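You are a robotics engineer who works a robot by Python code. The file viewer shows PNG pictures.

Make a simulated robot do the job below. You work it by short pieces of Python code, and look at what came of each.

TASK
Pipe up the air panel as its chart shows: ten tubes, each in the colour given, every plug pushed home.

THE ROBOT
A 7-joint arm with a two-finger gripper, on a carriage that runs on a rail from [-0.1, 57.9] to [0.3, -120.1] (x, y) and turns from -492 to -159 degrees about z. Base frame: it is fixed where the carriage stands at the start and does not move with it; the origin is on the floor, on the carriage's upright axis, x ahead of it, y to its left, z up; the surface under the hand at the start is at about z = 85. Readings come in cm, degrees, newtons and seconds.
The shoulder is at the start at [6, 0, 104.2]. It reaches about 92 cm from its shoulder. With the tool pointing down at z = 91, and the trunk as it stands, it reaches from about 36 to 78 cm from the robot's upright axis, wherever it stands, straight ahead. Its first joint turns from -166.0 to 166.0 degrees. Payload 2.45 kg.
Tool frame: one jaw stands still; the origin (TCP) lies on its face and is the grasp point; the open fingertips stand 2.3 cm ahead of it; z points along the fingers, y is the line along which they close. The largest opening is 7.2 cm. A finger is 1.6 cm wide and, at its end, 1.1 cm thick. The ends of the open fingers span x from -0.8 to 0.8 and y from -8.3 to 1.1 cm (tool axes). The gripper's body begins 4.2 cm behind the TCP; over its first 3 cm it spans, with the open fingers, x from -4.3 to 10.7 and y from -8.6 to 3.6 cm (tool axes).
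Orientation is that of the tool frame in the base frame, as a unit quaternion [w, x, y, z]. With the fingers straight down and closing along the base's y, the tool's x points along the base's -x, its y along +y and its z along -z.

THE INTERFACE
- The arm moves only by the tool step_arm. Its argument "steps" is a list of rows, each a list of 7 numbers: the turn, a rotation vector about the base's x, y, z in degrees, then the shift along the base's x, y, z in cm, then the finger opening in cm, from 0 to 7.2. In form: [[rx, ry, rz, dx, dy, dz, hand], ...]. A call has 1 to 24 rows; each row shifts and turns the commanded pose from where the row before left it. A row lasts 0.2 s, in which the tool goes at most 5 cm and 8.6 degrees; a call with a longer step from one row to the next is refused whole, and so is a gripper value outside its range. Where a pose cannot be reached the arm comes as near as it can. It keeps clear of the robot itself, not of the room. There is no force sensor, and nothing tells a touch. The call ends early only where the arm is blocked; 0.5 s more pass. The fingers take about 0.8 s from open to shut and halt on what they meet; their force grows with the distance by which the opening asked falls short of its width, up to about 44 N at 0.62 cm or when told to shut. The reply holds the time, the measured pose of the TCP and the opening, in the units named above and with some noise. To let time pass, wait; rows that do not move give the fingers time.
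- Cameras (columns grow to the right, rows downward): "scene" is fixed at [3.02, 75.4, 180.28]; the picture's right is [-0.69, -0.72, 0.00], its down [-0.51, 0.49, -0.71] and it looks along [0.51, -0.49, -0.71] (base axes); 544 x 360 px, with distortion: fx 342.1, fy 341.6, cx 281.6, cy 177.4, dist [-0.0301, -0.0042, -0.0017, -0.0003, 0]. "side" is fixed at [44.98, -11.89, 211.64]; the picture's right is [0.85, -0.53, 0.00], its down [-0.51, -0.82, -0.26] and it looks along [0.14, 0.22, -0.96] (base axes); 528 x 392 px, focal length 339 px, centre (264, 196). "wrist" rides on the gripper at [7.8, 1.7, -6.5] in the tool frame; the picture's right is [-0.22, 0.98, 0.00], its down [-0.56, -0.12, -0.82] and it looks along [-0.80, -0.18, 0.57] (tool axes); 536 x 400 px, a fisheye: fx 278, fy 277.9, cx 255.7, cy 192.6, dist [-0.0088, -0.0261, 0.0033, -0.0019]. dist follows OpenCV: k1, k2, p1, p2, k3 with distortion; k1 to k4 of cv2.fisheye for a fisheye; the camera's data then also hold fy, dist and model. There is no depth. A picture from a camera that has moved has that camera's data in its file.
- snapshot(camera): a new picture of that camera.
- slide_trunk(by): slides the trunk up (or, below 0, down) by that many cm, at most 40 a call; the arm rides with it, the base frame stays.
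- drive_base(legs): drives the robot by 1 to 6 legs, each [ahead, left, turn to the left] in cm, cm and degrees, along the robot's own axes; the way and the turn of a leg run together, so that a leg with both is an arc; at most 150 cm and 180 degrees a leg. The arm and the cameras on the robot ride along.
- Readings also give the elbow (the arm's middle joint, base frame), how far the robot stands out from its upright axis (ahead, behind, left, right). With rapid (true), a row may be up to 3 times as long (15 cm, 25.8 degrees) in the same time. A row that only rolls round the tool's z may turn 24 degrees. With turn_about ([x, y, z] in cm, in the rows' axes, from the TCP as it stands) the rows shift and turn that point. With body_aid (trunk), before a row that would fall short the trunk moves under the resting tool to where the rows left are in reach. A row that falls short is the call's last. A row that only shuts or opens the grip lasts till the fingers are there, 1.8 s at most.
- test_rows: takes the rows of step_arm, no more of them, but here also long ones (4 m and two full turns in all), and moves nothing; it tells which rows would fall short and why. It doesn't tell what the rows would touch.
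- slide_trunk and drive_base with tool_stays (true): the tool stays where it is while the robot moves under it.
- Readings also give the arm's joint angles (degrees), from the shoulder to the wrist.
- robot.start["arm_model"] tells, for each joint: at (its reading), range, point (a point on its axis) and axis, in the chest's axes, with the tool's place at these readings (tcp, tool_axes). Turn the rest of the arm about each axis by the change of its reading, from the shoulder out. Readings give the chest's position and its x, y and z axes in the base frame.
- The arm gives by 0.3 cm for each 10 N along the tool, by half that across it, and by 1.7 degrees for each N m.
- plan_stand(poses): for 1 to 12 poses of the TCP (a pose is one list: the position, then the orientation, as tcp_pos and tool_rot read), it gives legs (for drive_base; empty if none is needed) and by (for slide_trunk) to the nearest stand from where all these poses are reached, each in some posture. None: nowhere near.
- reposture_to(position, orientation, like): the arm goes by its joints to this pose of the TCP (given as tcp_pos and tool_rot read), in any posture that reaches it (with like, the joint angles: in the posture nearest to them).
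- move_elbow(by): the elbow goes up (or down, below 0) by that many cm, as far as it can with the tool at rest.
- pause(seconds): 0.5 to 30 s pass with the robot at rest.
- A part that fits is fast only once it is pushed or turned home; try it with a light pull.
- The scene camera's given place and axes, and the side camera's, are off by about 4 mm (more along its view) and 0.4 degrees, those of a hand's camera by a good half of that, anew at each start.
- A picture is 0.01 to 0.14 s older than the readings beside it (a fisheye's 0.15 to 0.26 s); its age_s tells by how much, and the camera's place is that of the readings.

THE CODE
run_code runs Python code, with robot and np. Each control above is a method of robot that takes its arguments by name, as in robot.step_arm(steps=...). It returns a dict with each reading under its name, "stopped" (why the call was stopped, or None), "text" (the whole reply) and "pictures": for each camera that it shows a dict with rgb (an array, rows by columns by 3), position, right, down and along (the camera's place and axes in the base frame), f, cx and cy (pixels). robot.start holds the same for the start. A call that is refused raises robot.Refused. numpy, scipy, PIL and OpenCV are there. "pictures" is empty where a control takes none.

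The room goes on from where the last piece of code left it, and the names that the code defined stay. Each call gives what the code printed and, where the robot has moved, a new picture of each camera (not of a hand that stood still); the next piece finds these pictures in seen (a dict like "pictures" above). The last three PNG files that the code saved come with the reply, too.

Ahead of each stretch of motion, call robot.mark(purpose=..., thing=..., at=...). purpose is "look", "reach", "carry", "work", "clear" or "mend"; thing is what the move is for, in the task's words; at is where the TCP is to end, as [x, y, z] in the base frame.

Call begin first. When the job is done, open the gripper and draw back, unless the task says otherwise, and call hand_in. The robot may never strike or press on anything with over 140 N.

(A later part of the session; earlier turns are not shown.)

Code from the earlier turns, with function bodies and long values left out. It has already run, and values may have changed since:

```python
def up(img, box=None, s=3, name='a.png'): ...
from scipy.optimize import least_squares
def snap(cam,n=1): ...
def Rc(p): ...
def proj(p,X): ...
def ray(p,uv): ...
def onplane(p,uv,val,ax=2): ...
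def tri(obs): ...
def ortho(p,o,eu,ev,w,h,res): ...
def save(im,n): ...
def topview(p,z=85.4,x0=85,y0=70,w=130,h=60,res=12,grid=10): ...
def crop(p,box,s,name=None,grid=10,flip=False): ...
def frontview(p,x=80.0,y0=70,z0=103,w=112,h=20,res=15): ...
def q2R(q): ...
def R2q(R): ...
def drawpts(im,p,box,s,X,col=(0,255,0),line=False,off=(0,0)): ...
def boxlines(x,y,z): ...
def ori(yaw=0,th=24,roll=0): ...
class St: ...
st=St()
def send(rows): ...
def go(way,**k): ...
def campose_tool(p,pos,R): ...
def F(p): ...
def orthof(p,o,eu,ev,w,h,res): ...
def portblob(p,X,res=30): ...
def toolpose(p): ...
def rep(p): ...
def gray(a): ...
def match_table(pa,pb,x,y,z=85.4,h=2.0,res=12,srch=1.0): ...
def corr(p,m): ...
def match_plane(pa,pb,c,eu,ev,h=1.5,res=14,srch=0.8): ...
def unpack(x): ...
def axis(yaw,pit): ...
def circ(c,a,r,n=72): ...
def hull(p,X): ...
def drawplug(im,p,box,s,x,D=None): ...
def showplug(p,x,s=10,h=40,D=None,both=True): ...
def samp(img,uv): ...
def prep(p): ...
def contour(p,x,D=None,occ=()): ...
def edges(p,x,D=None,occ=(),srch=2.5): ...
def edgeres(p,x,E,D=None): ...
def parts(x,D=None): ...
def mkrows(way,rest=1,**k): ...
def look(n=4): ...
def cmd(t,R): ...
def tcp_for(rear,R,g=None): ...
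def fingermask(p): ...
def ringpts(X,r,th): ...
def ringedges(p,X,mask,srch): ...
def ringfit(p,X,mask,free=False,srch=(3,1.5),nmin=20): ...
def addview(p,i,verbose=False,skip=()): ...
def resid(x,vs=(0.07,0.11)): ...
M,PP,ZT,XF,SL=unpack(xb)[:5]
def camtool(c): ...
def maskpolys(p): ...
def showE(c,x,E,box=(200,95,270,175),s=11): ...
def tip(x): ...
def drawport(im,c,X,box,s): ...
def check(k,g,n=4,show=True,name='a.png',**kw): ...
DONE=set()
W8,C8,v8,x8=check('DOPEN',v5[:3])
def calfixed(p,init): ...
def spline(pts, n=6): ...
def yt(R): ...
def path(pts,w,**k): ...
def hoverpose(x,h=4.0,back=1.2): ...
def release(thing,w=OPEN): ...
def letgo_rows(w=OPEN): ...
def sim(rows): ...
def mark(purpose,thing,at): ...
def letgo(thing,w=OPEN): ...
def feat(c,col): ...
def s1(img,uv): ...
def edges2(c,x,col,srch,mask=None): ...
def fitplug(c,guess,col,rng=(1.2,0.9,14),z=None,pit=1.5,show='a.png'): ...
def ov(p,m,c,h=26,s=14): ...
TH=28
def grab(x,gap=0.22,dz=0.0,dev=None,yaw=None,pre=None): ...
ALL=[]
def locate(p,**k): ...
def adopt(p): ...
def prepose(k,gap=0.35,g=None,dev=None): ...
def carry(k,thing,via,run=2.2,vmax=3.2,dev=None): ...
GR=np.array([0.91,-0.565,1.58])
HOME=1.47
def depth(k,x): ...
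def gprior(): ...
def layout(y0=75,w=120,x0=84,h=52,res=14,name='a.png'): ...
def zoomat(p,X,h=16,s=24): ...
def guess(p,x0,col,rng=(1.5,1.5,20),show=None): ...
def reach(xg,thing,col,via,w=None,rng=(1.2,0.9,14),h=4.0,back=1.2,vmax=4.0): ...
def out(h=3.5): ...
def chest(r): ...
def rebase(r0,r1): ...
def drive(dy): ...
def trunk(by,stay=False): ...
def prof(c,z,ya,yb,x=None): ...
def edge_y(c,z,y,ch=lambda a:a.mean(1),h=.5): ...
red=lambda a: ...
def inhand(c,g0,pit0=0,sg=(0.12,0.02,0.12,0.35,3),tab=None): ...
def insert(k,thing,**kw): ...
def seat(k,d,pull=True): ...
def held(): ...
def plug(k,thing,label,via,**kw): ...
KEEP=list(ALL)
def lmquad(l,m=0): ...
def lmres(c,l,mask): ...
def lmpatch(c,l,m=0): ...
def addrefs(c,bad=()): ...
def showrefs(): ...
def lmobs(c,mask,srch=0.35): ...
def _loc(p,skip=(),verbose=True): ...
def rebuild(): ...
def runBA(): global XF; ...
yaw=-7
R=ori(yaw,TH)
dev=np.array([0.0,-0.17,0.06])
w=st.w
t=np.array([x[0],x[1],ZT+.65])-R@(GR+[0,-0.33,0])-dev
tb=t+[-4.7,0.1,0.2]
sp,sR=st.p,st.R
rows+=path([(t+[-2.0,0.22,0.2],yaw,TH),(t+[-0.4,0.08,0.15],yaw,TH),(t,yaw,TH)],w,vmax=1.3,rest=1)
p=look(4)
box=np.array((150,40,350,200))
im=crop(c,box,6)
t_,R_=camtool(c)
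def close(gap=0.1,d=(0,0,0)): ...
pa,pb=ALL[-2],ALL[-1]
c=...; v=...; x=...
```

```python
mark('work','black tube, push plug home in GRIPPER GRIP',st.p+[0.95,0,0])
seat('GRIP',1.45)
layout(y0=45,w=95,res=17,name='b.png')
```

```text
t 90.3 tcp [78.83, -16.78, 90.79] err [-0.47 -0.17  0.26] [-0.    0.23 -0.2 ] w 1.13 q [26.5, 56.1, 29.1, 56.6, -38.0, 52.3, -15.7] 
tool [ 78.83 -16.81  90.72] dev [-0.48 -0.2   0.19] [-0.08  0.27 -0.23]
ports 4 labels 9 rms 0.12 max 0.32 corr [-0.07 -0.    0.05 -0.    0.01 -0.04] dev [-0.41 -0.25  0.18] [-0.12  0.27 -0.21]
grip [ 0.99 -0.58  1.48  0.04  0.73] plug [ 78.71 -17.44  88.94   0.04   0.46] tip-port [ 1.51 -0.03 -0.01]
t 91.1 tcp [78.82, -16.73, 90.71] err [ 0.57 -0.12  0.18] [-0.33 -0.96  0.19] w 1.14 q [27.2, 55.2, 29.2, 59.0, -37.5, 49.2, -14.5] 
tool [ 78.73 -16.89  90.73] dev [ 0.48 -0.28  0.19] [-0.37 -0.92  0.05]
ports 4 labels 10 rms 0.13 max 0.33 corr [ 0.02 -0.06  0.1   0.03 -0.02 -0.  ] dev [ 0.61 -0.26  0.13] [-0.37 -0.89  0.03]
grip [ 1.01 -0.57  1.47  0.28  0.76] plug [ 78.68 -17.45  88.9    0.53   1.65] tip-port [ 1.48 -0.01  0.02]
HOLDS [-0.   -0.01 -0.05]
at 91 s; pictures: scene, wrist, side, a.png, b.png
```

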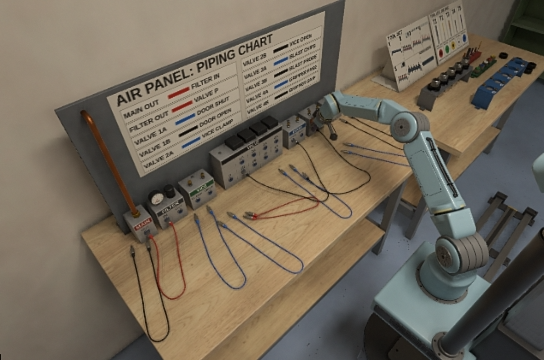

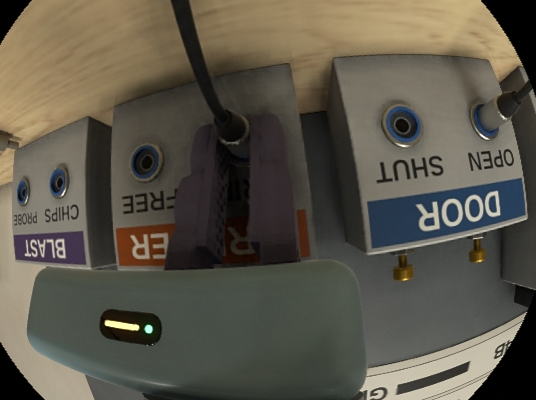

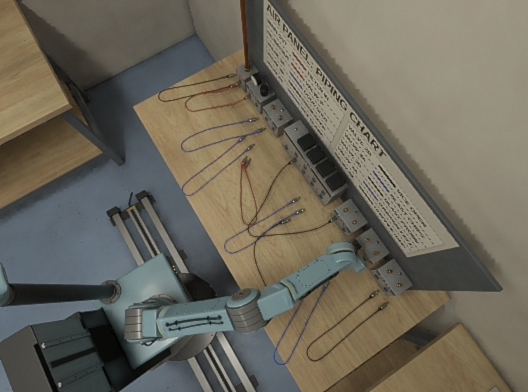

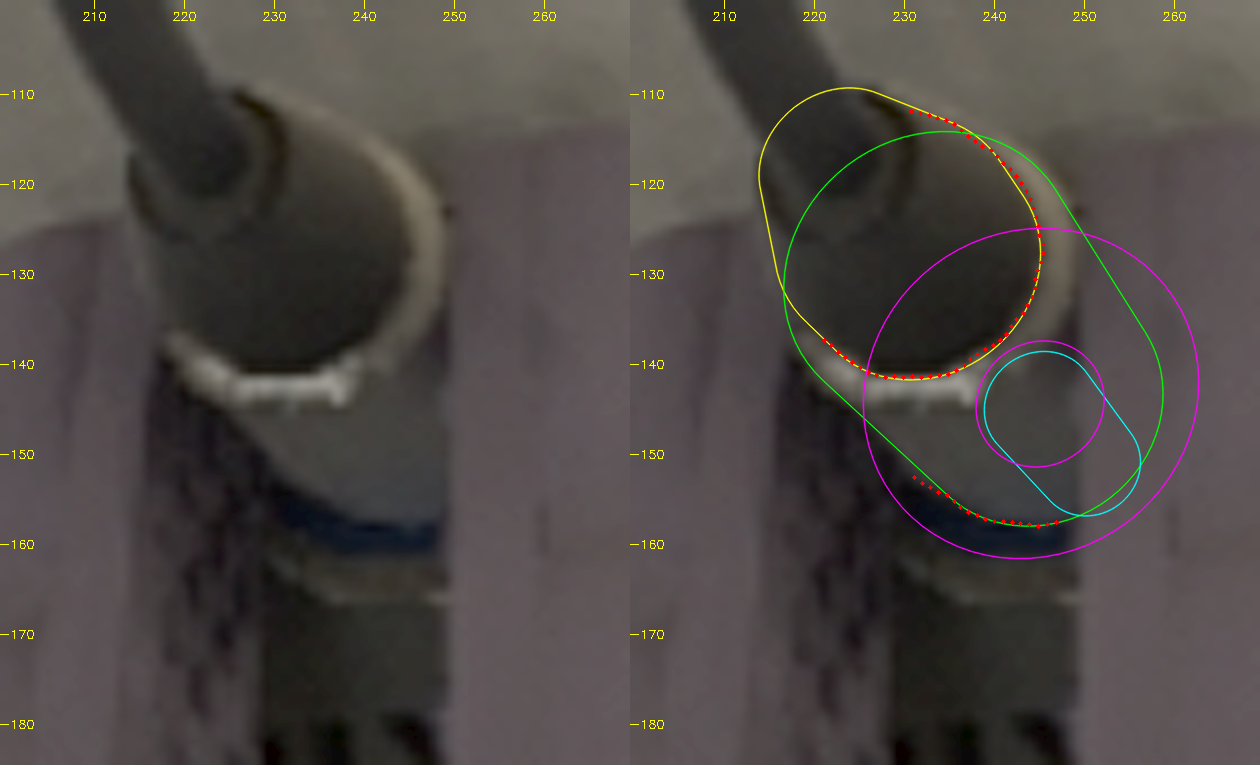

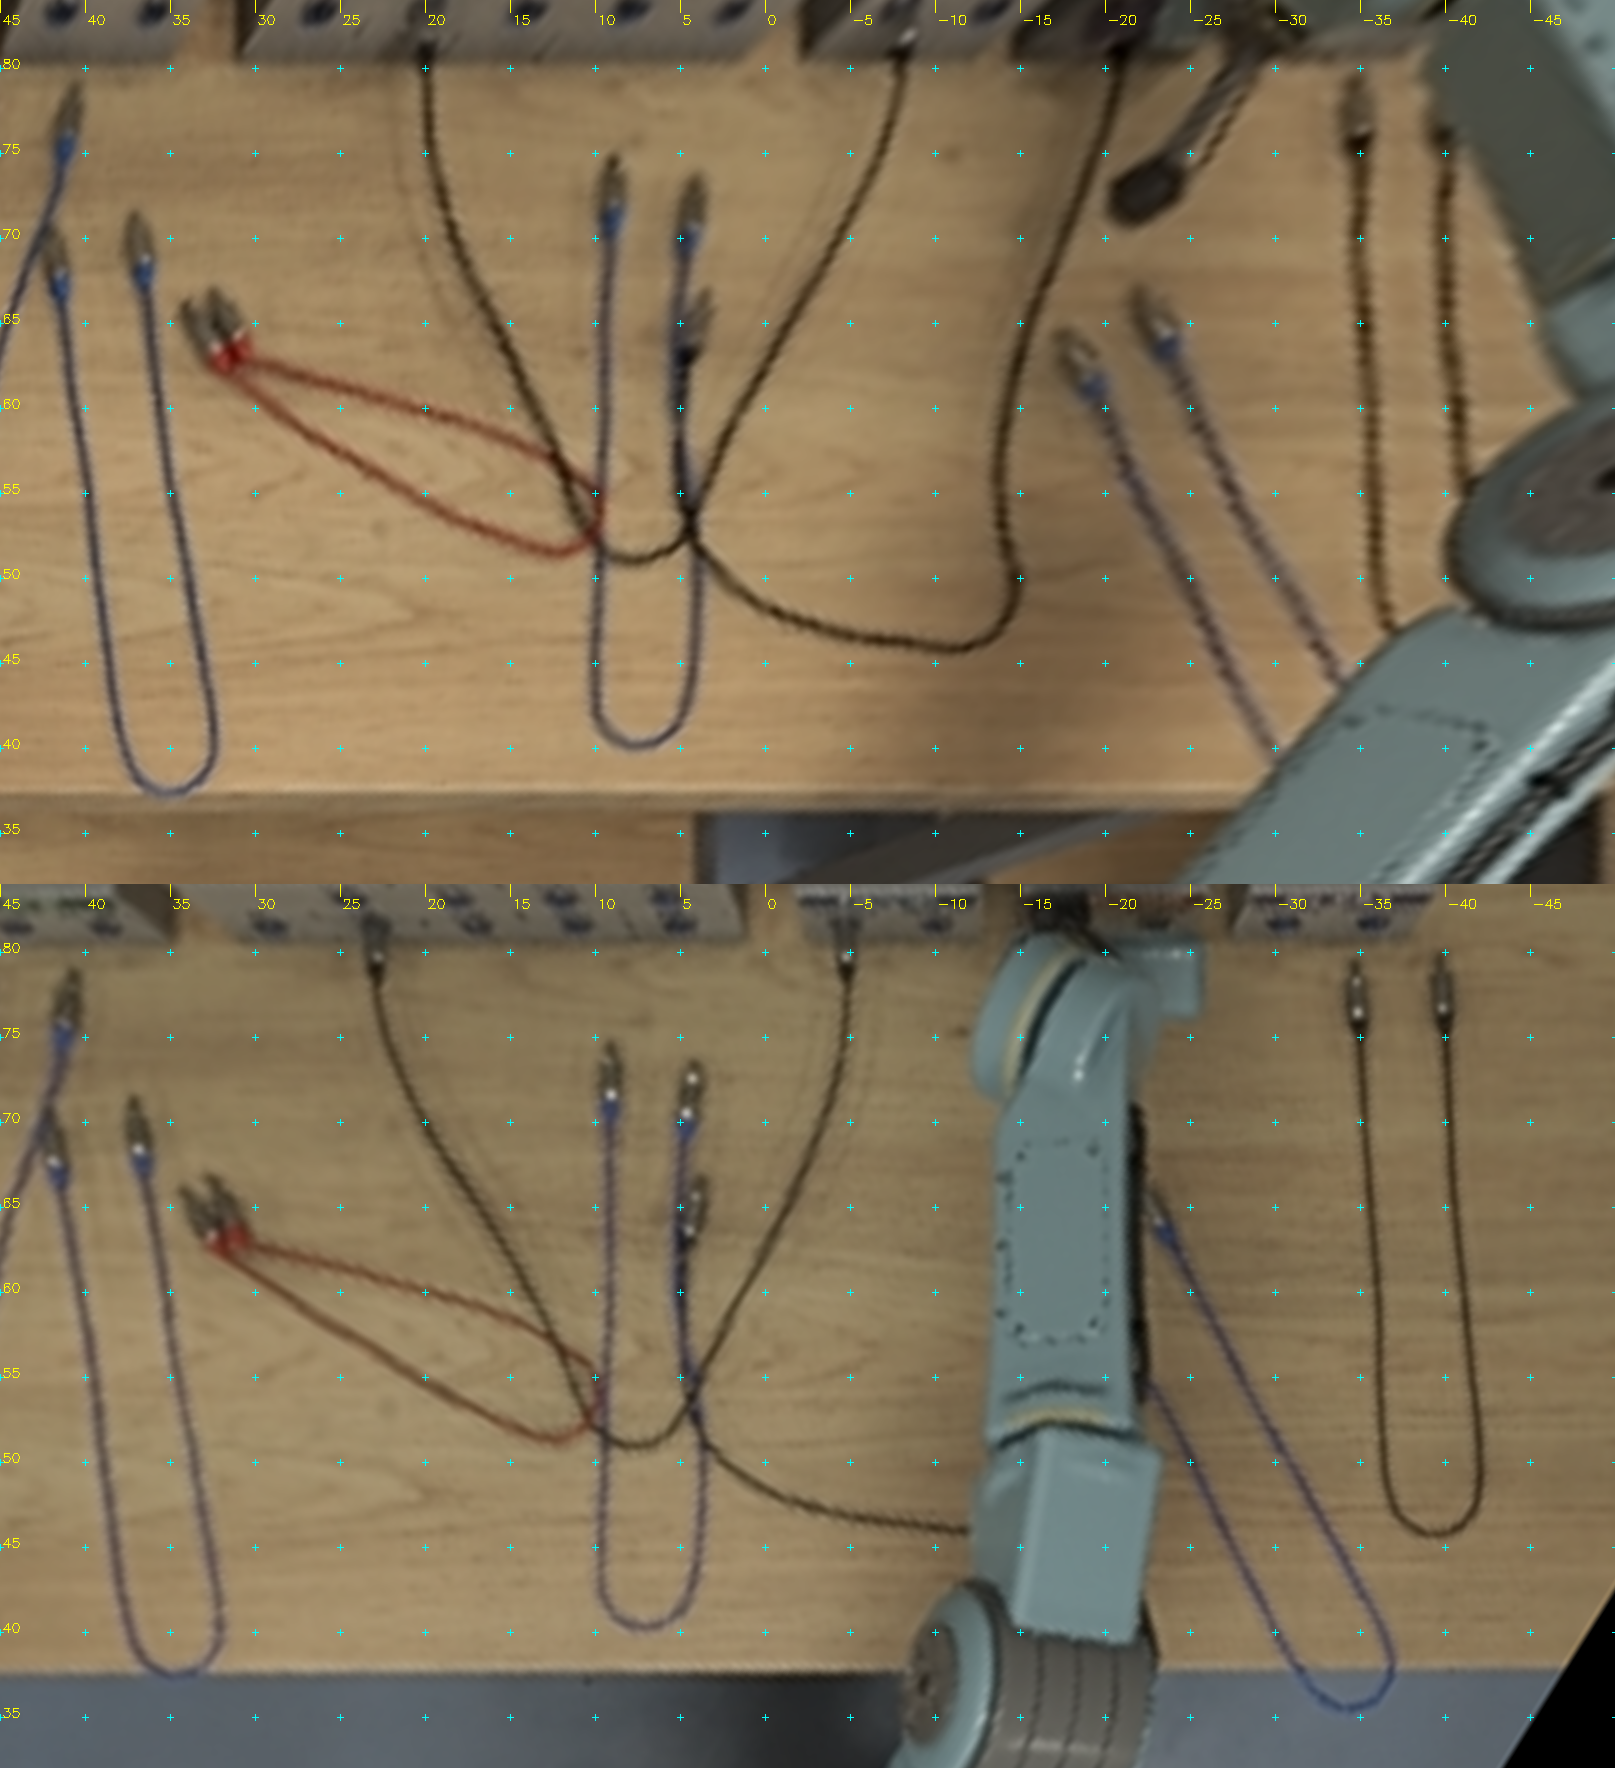

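```python
DEV=np.array([0.1,-0.22,0.1])
letgo('black tube, plug in GRIPPER GRIP')
xg=(70.25,4.65,-9);hp=hoverpose(xg)
x=reach(xg,'blue tube, plug for DOOR SHUT','blue',[out(),(st.p+[-5.5,4,7],-2,TH),(hp+[0.8,-4,4.5],-8,TH)])
```

```text
t 92.0 tcp [78.79, -16.69, 90.59] err [ 0.29 -0.08  0.06] [-0.05 -0.35  0.02] w 2.62 q [27.0, 55.4, 29.2, 58.6, -37.5, 50.3, -14.9] 
t 94.4 tcp [69.43, 5.95, 91.59] err [0.27 0.05 0.27] [-0.05 -0.54  0.49] w 2.62 q [1.6, 36.8, 14.1, 90.4, -42.6, 34.6, 33.5] 
tool [69.32  5.95 91.59] dev [0.16 0.04 0.27] [-0.08 -0.29  0.37]
ports 7 labels 9 rms 0.11 max 0.33 corr [-0.1   0.02  0.1  -0.01  0.05 -0.04] dev [ 0.26 -0.06  0.28] [-0.11 -0.29  0.42]
plug [70.22  4.57 85.59 -7.54  0.06] score 16.3 n 160 rms 0.37
at 94 s; pictures: scene, wrist, side, a.png
```

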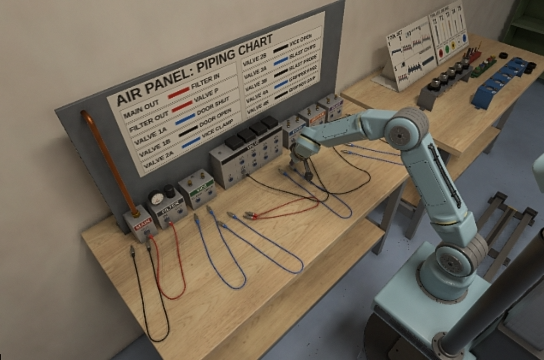

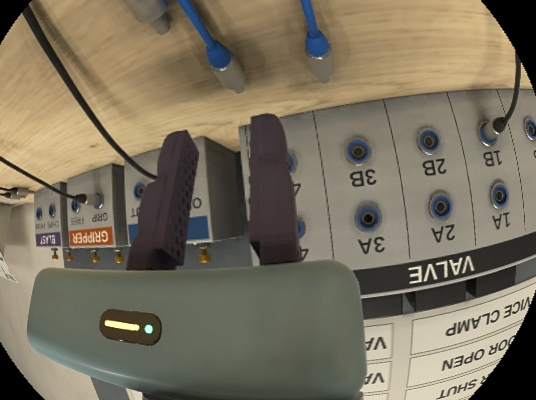

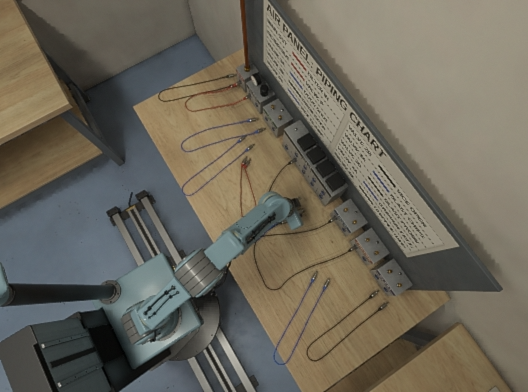

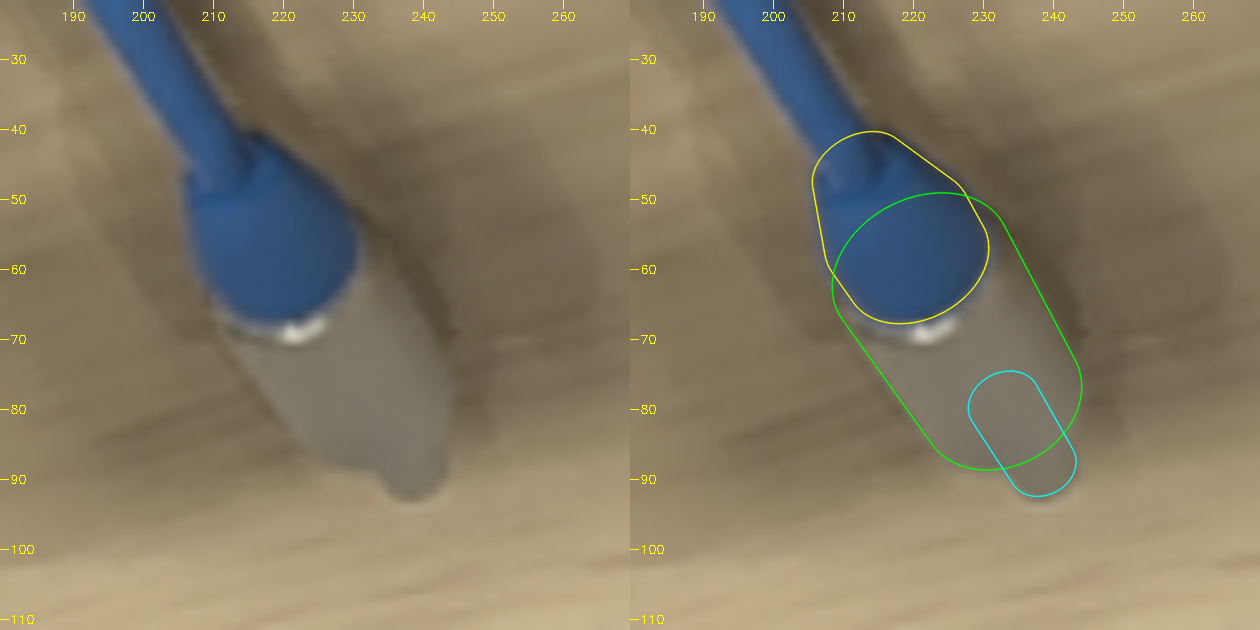

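```python
def grab(x,gap=0.22,dz=0.0,dev=None,yaw=None,pre=None):
    yaw=x[3] if yaw is None else yaw
    dev=(0.75*st.dp+0.25*DEV+[0,-0.03,0.03]) if dev is None else dev
    R=ori(yaw,TH);t=np.array([x[0],x[1],ZT+.65+dz])-R@(GR+[0,-gap-0.08,0])-dev
    w=st.w;rows=path((pre or [])+[(t+[-0.35,0,1.3],yaw,TH),(t,yaw,TH)],w,vmax=2.2,rest=0)
    send(rows+[[0,0,0,*map(float,R@[0,-gap*.5,0]),w],[0,0,0,0,0,0,0.0]]);v=held()
    ok=1.05<st.r['width']<1.22 and np.abs(v[:3]-GR).max()<0.25 and abs(v[4])<4
    if not ok:print('GRIP?')
    return ok
GR=np.array([0.91,-0.575,1.57])
def insert(k,thing,e=None,adj=(0,0),over=0.75):
    st.free=st.dp[0];e=tip(st.x)-PP[k] if e is None else np.array(e)
    mark('work',thing,st.p+[HOME-e[0],-e[1],-e[2]])
    d=0.95-e[0];f=min(0.45,max(0.15,0.1-e[0]))
    r=send([[0,0,0,f,float(-e[1]+adj[0]),float(-e[2]+adj[1]),0.0],[0,0,0,(d-f)/2,0,0,0.0],[0,0,0,(d-f)/2,0,0,0.0],[0]*7])
    p,c,v,x=check(k,gprior(),n=3,pit0=st.g[4]);st.x=x
    if depth(k,x)<0.48:print('NOT ENTERED');return False
    return seat(k,HOME-0.95+over)
def gprior():g=st.g[:3].copy();g[1]=-0.575;return g
FDEV=np.array([0.2,-0.24,0.14])
if grab(x):
    plug('DSHUT','blue tube','DOOR SHUT',[(st.p+[0,0,4.5],-7,TH),(np.array([71,0,94.6]),-4,TH),(np.array([72,-7.5,93.6]),0,TH)],vmax=3)
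```

```text
t 96.1 tcp [70.31, 5.5, 87.44] err [0.15 0.06 0.29] [-0.03 -0.43 -0.02] w 1.15 q [2.0, 41.1, 13.7, 90.5, -45.3, 29.8, 37.0] 
tool [70.3   5.29 87.4 ] dev [ 0.14 -0.16  0.26] [-0.11 -0.32  0.01]
ports 8 labels 8 rms 0.1 max 0.36 corr [ 0.05 -0.01  0.01  0.01  0.08 -0.01] dev [ 0.21 -0.08  0.26] [-0.11 -0.32  0.09]
grip [ 0.84 -0.52  1.48  0.21 -0.44] plug [70.27  4.85 85.7  -7.25 -0.11]
t 99.0 tcp [76.91, -9.42, 90.69] err [ 0.24 -0.07  0.14] [-0.36 -0.35 -0.17] w 1.15 q [23.2, 50.2, 29.2, 69.9, -41.2, 44.0, -1.2] 
tool [76.82 -9.46 90.66] dev [ 0.15 -0.11  0.11] [-0.33 -0.2  -0.14]
ports 5 labels 10 rms 0.19 max 0.75 corr [-0.03 -0.07  0.1   0.03  0.01  0.06] dev [ 0.27 -0.12  0.02] [-0.27 -0.18 -0.13]
grip [ 1.03 -0.51  1.33  0.18 -0.13] plug [ 76.65 -10.    88.92   0.25   0.05] tip-port [-0.52  0.11 -0.05]
t 99.9 tcp [78.13, -9.46, 90.76] err [-0.01 -0.    0.15] [-0.22  0.12 -0.26] w 1.15 q [22.1, 52.2, 29.0, 65.2, -41.4, 47.3, -3.4] 
tool [78.01 -9.49 90.66] dev [-0.13 -0.03  0.05] [-0.19  0.13 -0.36]
ports 4 labels 9 rms 0.22 max 0.85 corr [-0.07  0.07  0.03 -0.03  0.08 -0.06] dev [-0.07 -0.08  0.12] [-0.25  0.1  -0.28]
grip [ 0.98 -0.53  1.39 -0.11  0.77] plug [ 77.85 -10.07  89.04  -0.19   0.67] tip-port [0.68 0.01 0.1 ]
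t 100.8 tcp [78.63, -9.42, 90.79] err [-0.78  0.04  0.18] [-0.    0.46 -0.2 ] w 1.12 q [21.6, 53.6, 29.2, 62.2, -41.4, 49.8, -5.3] 
tool [78.57 -9.48 90.7 ] dev [-0.83 -0.02  0.09] [ 0.05  0.77 -0.14]
ports 4 labels 8 rms 0.23 max 0.9 corr [-0.08  0.05  0.06 -0.05  0.04 -0.03] dev [-0.75 -0.09  0.14] [ 0.02  0.72 -0.11]
grip [ 0.98 -0.52  1.4  -0.2   0.56] plug [ 78.43 -10.07  89.06  -0.11  -0.15] tip-port [1.26 0.01 0.07]
NOT HOME
at 101 s; pictures: scene, wrist, side, a.png
```

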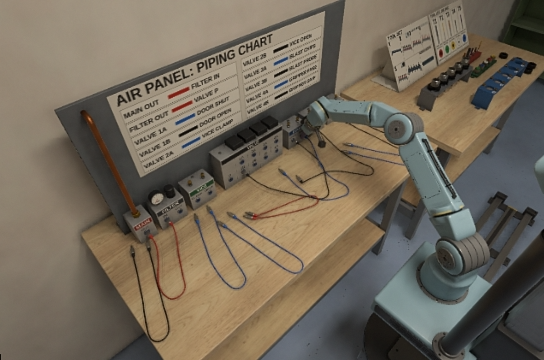

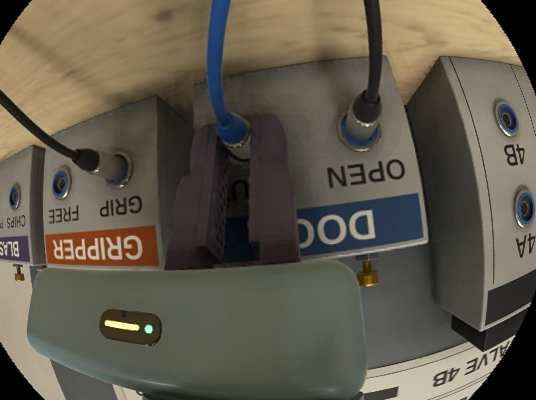

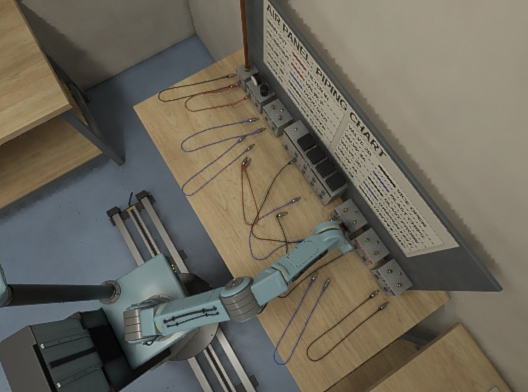

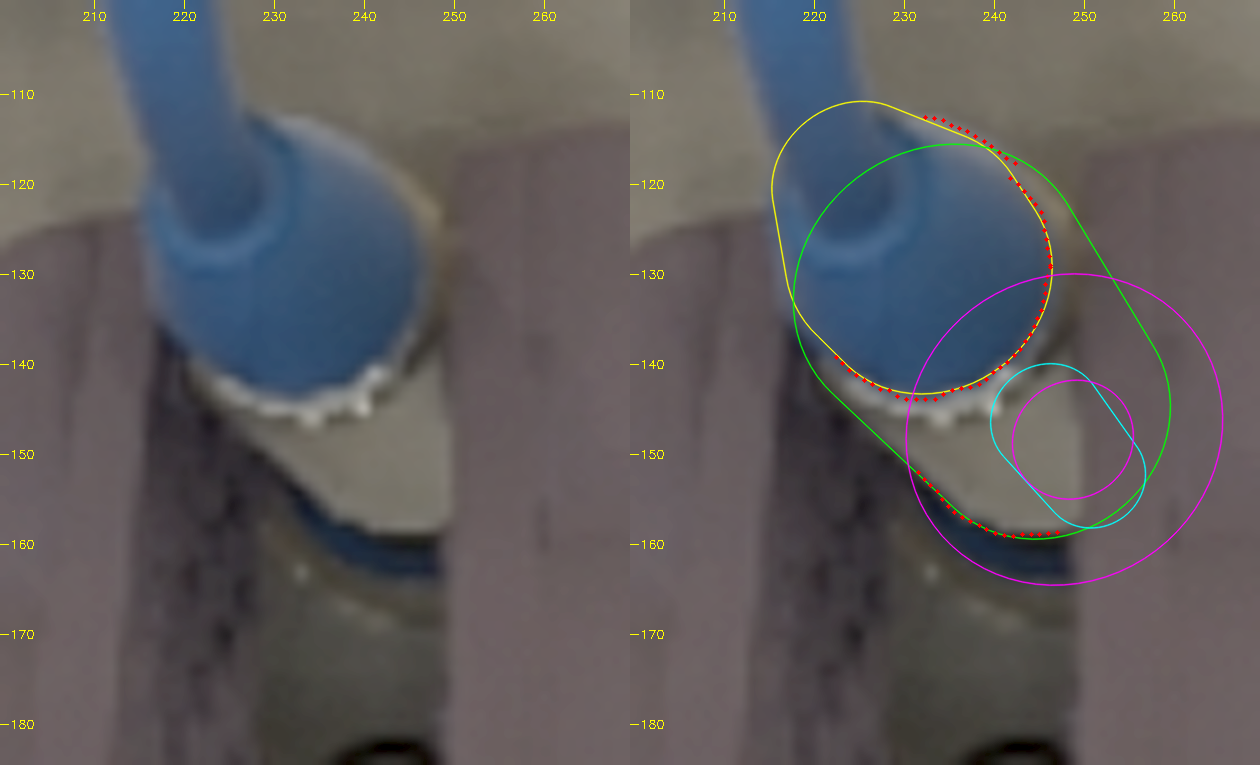

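```python
def z_(p):
    im=crop(p,(212,105,262,175),9);return np.clip(255*(im/255.)**0.55,0,255).astype(np.uint8)
pD=snap('wrist',10)
pG=[q for q in ALL if abs(q['cmd'][0][1]+16.6)<.3][-2]
save(np.hstack([z_(pD),z_(pG),z_(KEEP[-2]),z_(W8)]),'a.png')
print(ALL[-1]['e'])
layout(y0=45,w=95,res=17,name='b.png')
```

```text
{'4B': [-0.1, 0.0], '4A': [0.2, -0.1], 'FREE': [0.1, -0.0], 'CHIPS': [-0.0, -0.1], 'l4B': [0.0, 0.1], 'lDOPEN': [-0.2, 0.2], 'lGRIP': [0.1, 0.0], 'lFREE': [-0.1, 0.1], 'lCHIPS': [0.0, 0.0], 'lD1.4': [-0.4, 0.4], 'lD3.9': [-0.2, 0.9], 'lB3.9': [-0.1, 0.1]}
at 101 s; pictures: a.png, b.png
```

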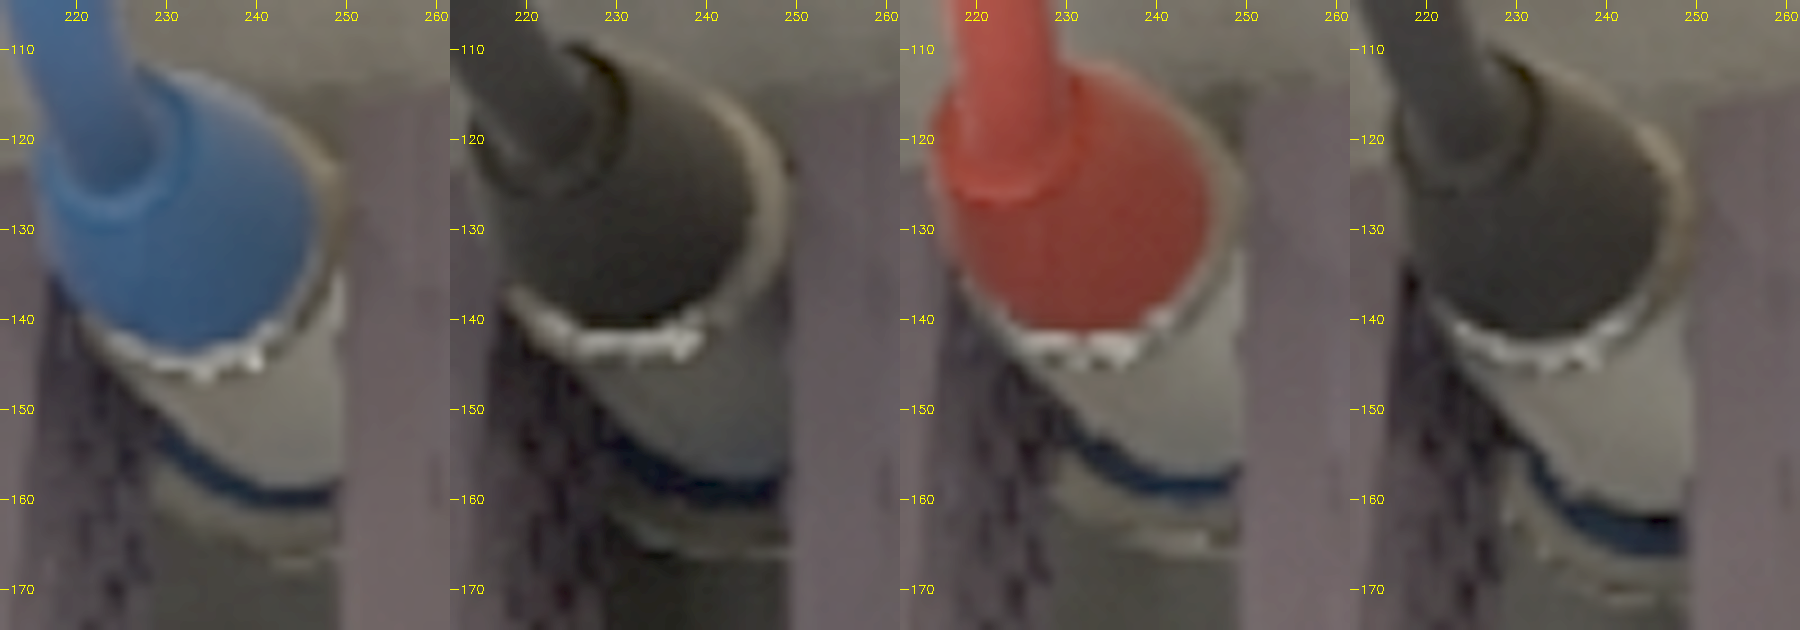

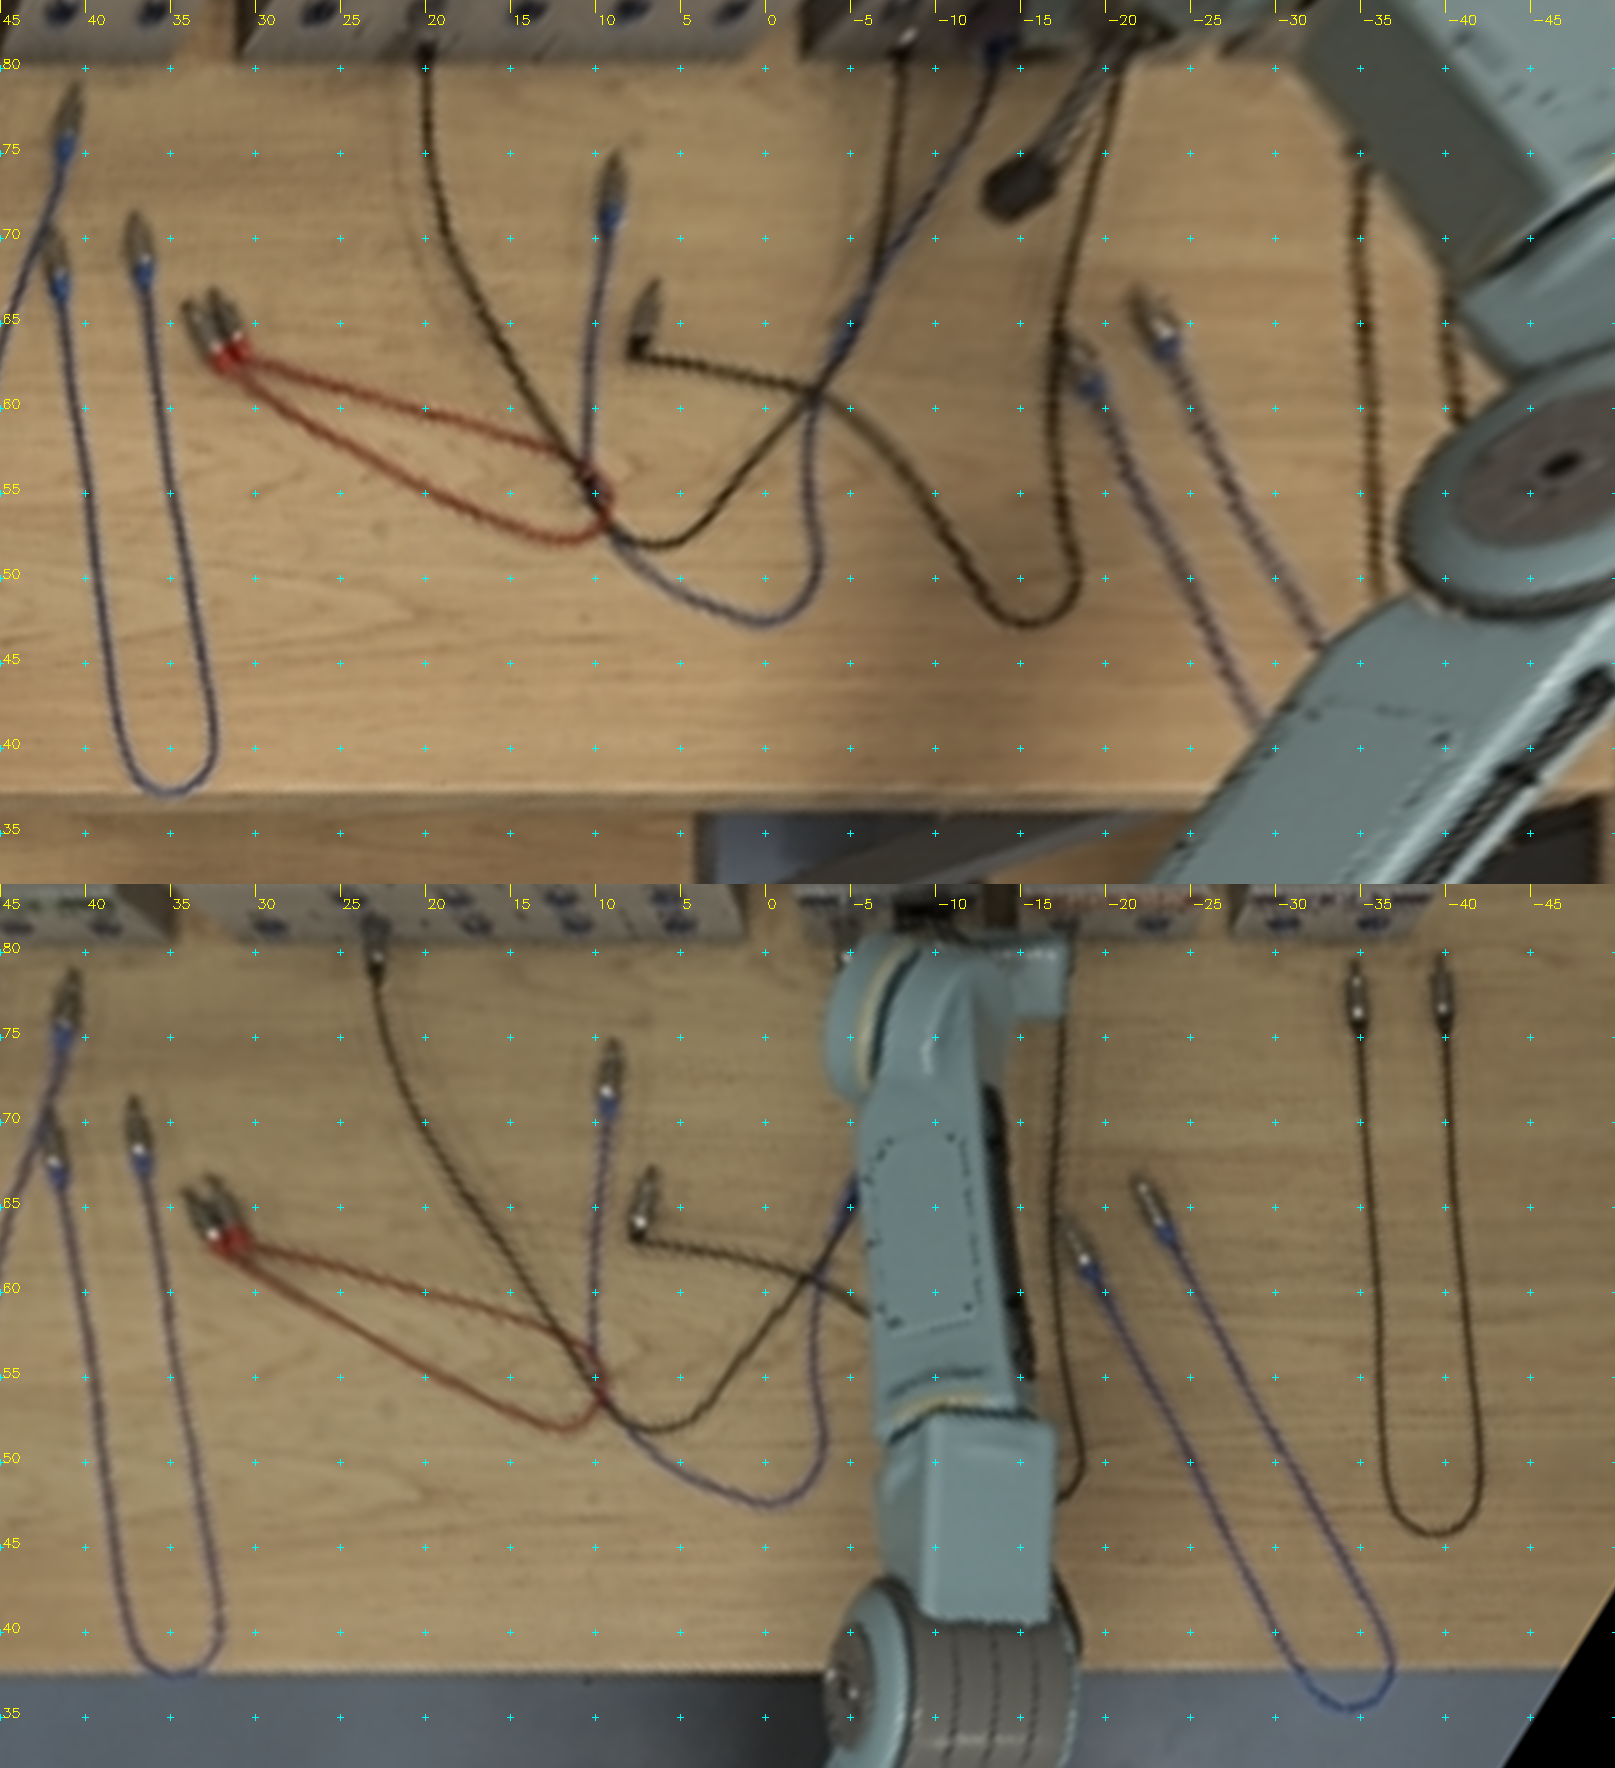

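```python
def inhand(c,g0,pit0=0,sg=(0.1,0.012,0.1,0.3,2.5,0.8),tab=None):
    t,R=camtool(c)
    def X(v):
        a=R@(ori(0,TH).T@axis(v[3],v[4]))
        return np.r_[t+R@v[:3],np.degrees(np.arctan2(a[1],a[0])),np.degrees(np.arcsin(a[2]))]
    v0=np.r_[g0,0.3,pit0,0];v=v0.copy()
    for sr in (4,2.5,1.5,1.5):
        x=X(v);E=edges(c,x,srch=sr);cb=proj(c,x[:3])[0]
        E=[e for e in E if e[0]=='boot' and e[1][0]>221 and e[1][1]>cb[1]-8 or e[0]=='body' and 231<e[1][0]<247.5 and e[1][1]>cb[1]+16]
        E.sort(key=lambda e:e[0]!='boot');wb=np.array([e[3]*(e[0]=='boot') for e in E])
        f=lambda v:np.r_[(edgeres(c,X(v),E)+wb*v[5])/0.7,(v-v0)/sg,[] if tab is None else [(X(v)[2]-tab)/0.05]]
        s=least_squares(f,v,loss='soft_l1',f_scale=2);v=s.x
    return v,X(v),E
for nm,q,k in(('D',ALL[-1],'DSHUT'),('G',pG,'GRIP'),('F',KEEP[-2],'FIN'),('M',KEEP[-11] if False else KEEP[-2],'FIN')):
    c=_loc(q,skip=DONE|{k},verbose=False);v,x,E=inhand(c,GR);print(nm,v.round(2),(tip(x)-PP[k]).round(2))
c=_loc(ALL[-1],skip=DONE|{'DSHUT'});st.g=inhand(c,GR)[0]
def pulltest(k):
    t1=camtool(st.c)[0]+camtool(st.c)[1]@GR;b=float(st.free-st.dp[0]+0.4)
    r=send([[0,0,0,-b*.6,0,0,0.0],[0,0,0,-b*.4,0,0,0.0],[0]*7])
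    p,c,v,x=check(k,gprior(),n=3,pit0=st.g[4]);st.x=x;t2=camtool(c)[0]+camtool(c)[1]@GR
    ok=t2[0]>t1[0]-0.1;print('HOLDS' if ok else 'CAME BACK',(t2-t1).round(2))
    if ok:DONE.add(k)
    return ok
def seat(k,d):
    r=send([[0,0,0,d/3,0,0,0.0]]*3+[[0]*7])
    p,c,v,x=check(k,gprior(),n=3,pit0=st.g[4]);st.x=x
    if depth(k,x)<1.3:print('NOT HOME');return False
    return pulltest(k)
st.free=0.2;pulltest('DSHUT')
```

```text
D [ 0.88 -0.57  1.5   0.21  0.38  0.24] [ 1.4  -0.01  0.02]
G [ 1.02 -0.58  1.48  0.25  1.25  0.31] [ 1.48 -0.02  0.01]
F [ 0.92 -0.57  1.55  0.27  0.4   0.16] [1.43 0.   0.01]
M [ 0.92 -0.57  1.55  0.27  0.4   0.16] [1.43 0.   0.01]
ports 4 labels 8 rms 0.23 max 0.9 corr [-0.08  0.05  0.06 -0.05  0.04 -0.03] dev [-0.75 -0.09  0.14] [ 0.02  0.72 -0.11]
t 101.5 tcp [78.59, -9.53, 90.65] err [ 0.53 -0.07  0.04] [-0.25 -0.85  0.33] w 1.16 q [22.3, 52.4, 29.3, 65.1, -41.0, 45.9, -3.8] 
tool [78.34 -9.54 90.64] dev [ 0.28 -0.08  0.04] [-0.15 -0.83  0.49]
ports 4 labels 8 rms 0.21 max 0.83 corr [ 0.    0.07  0.25  0.03 -0.14  0.05] dev [ 0.56 -0.12  0.07] [-0.11 -0.79  0.35]
grip [ 0.89 -0.57  1.5   0.24  0.53  0.26] plug [ 78.57 -10.16  88.94   0.79   1.33] tip-port [ 1.4  -0.02  0.05]
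HOLDS [ 0.01 -0.04 -0.07]
at 102 s; pictures: scene, wrist, side, a.png
```

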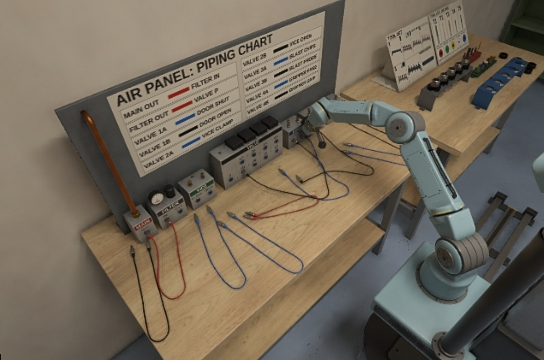

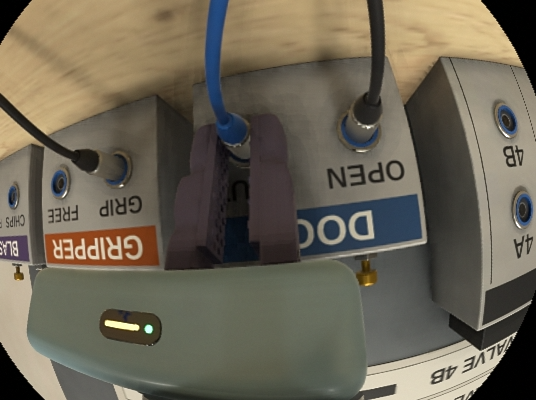

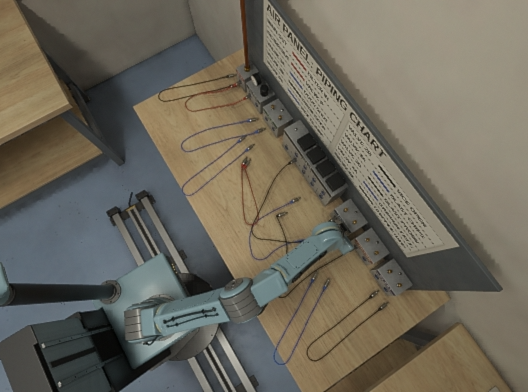

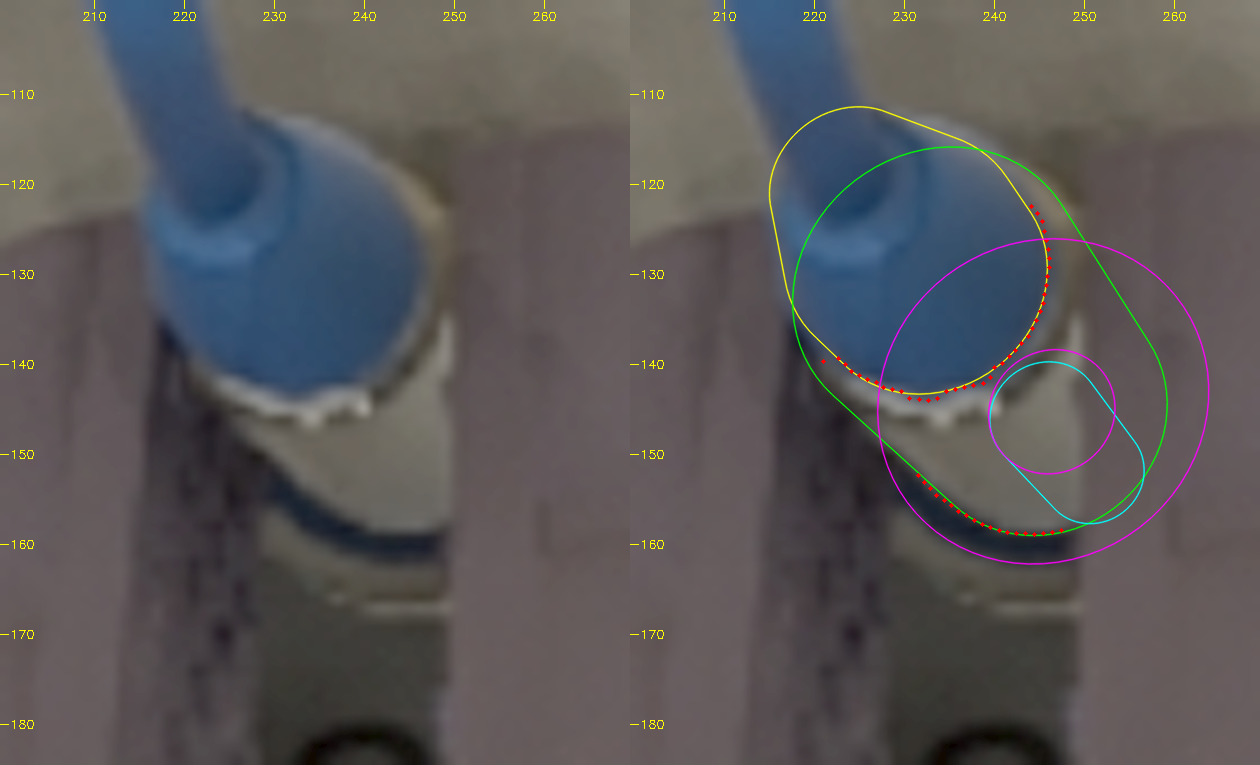

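```python
DEV=np.array([0.2,-0.1,0.2])
letgo('blue tube, plug in DOOR SHUT')
xg=(63.95,7.4,-16);hp=hoverpose(xg)
x=reach(xg,'black tube, plug for VALVE 4B','black',[out(),(st.p+[-6.5,3,7],-4,TH),(hp+[2,-3,3.5],-14,TH)])
save(topview(st.c,z=ZT+.35,x0=76,y0=15,w=18,h=17,res=50,grid=1),'b.png')
```

```text
t 102.2 tcp [78.57, -9.5, 90.66] err [ 0.26 -0.04  0.05] [ 0.03 -0.49  0.16] w 2.67 q [22.1, 52.6, 29.2, 64.4, -41.0, 47.0, -4.2] 
t 104.7 tcp [62.81, 8.47, 91.11] err [-0.09 -0.18 -0.1 ] [-0.33 -0.7   0.31] w 2.67 q [-5.7, 30.1, 9.8, 103.4, -50.9, 31.8, 55.6] 
tool [62.77  8.47 91.37] dev [-0.14 -0.18  0.16] [-0.21 -0.54  0.29]
ports 8 labels 11 rms 0.09 max 0.26 corr [ 0.   -0.1   0.07  0.01  0.01 -0.1 ] dev [-0.04 -0.18  0.06] [-0.3  -0.5   0.31]
plug [ 64.06   7.43  85.6  -14.87  -1.45] score 15.3 n 147 rms 0.38
at 105 s; pictures: scene, wrist, side, a.png, b.png
```

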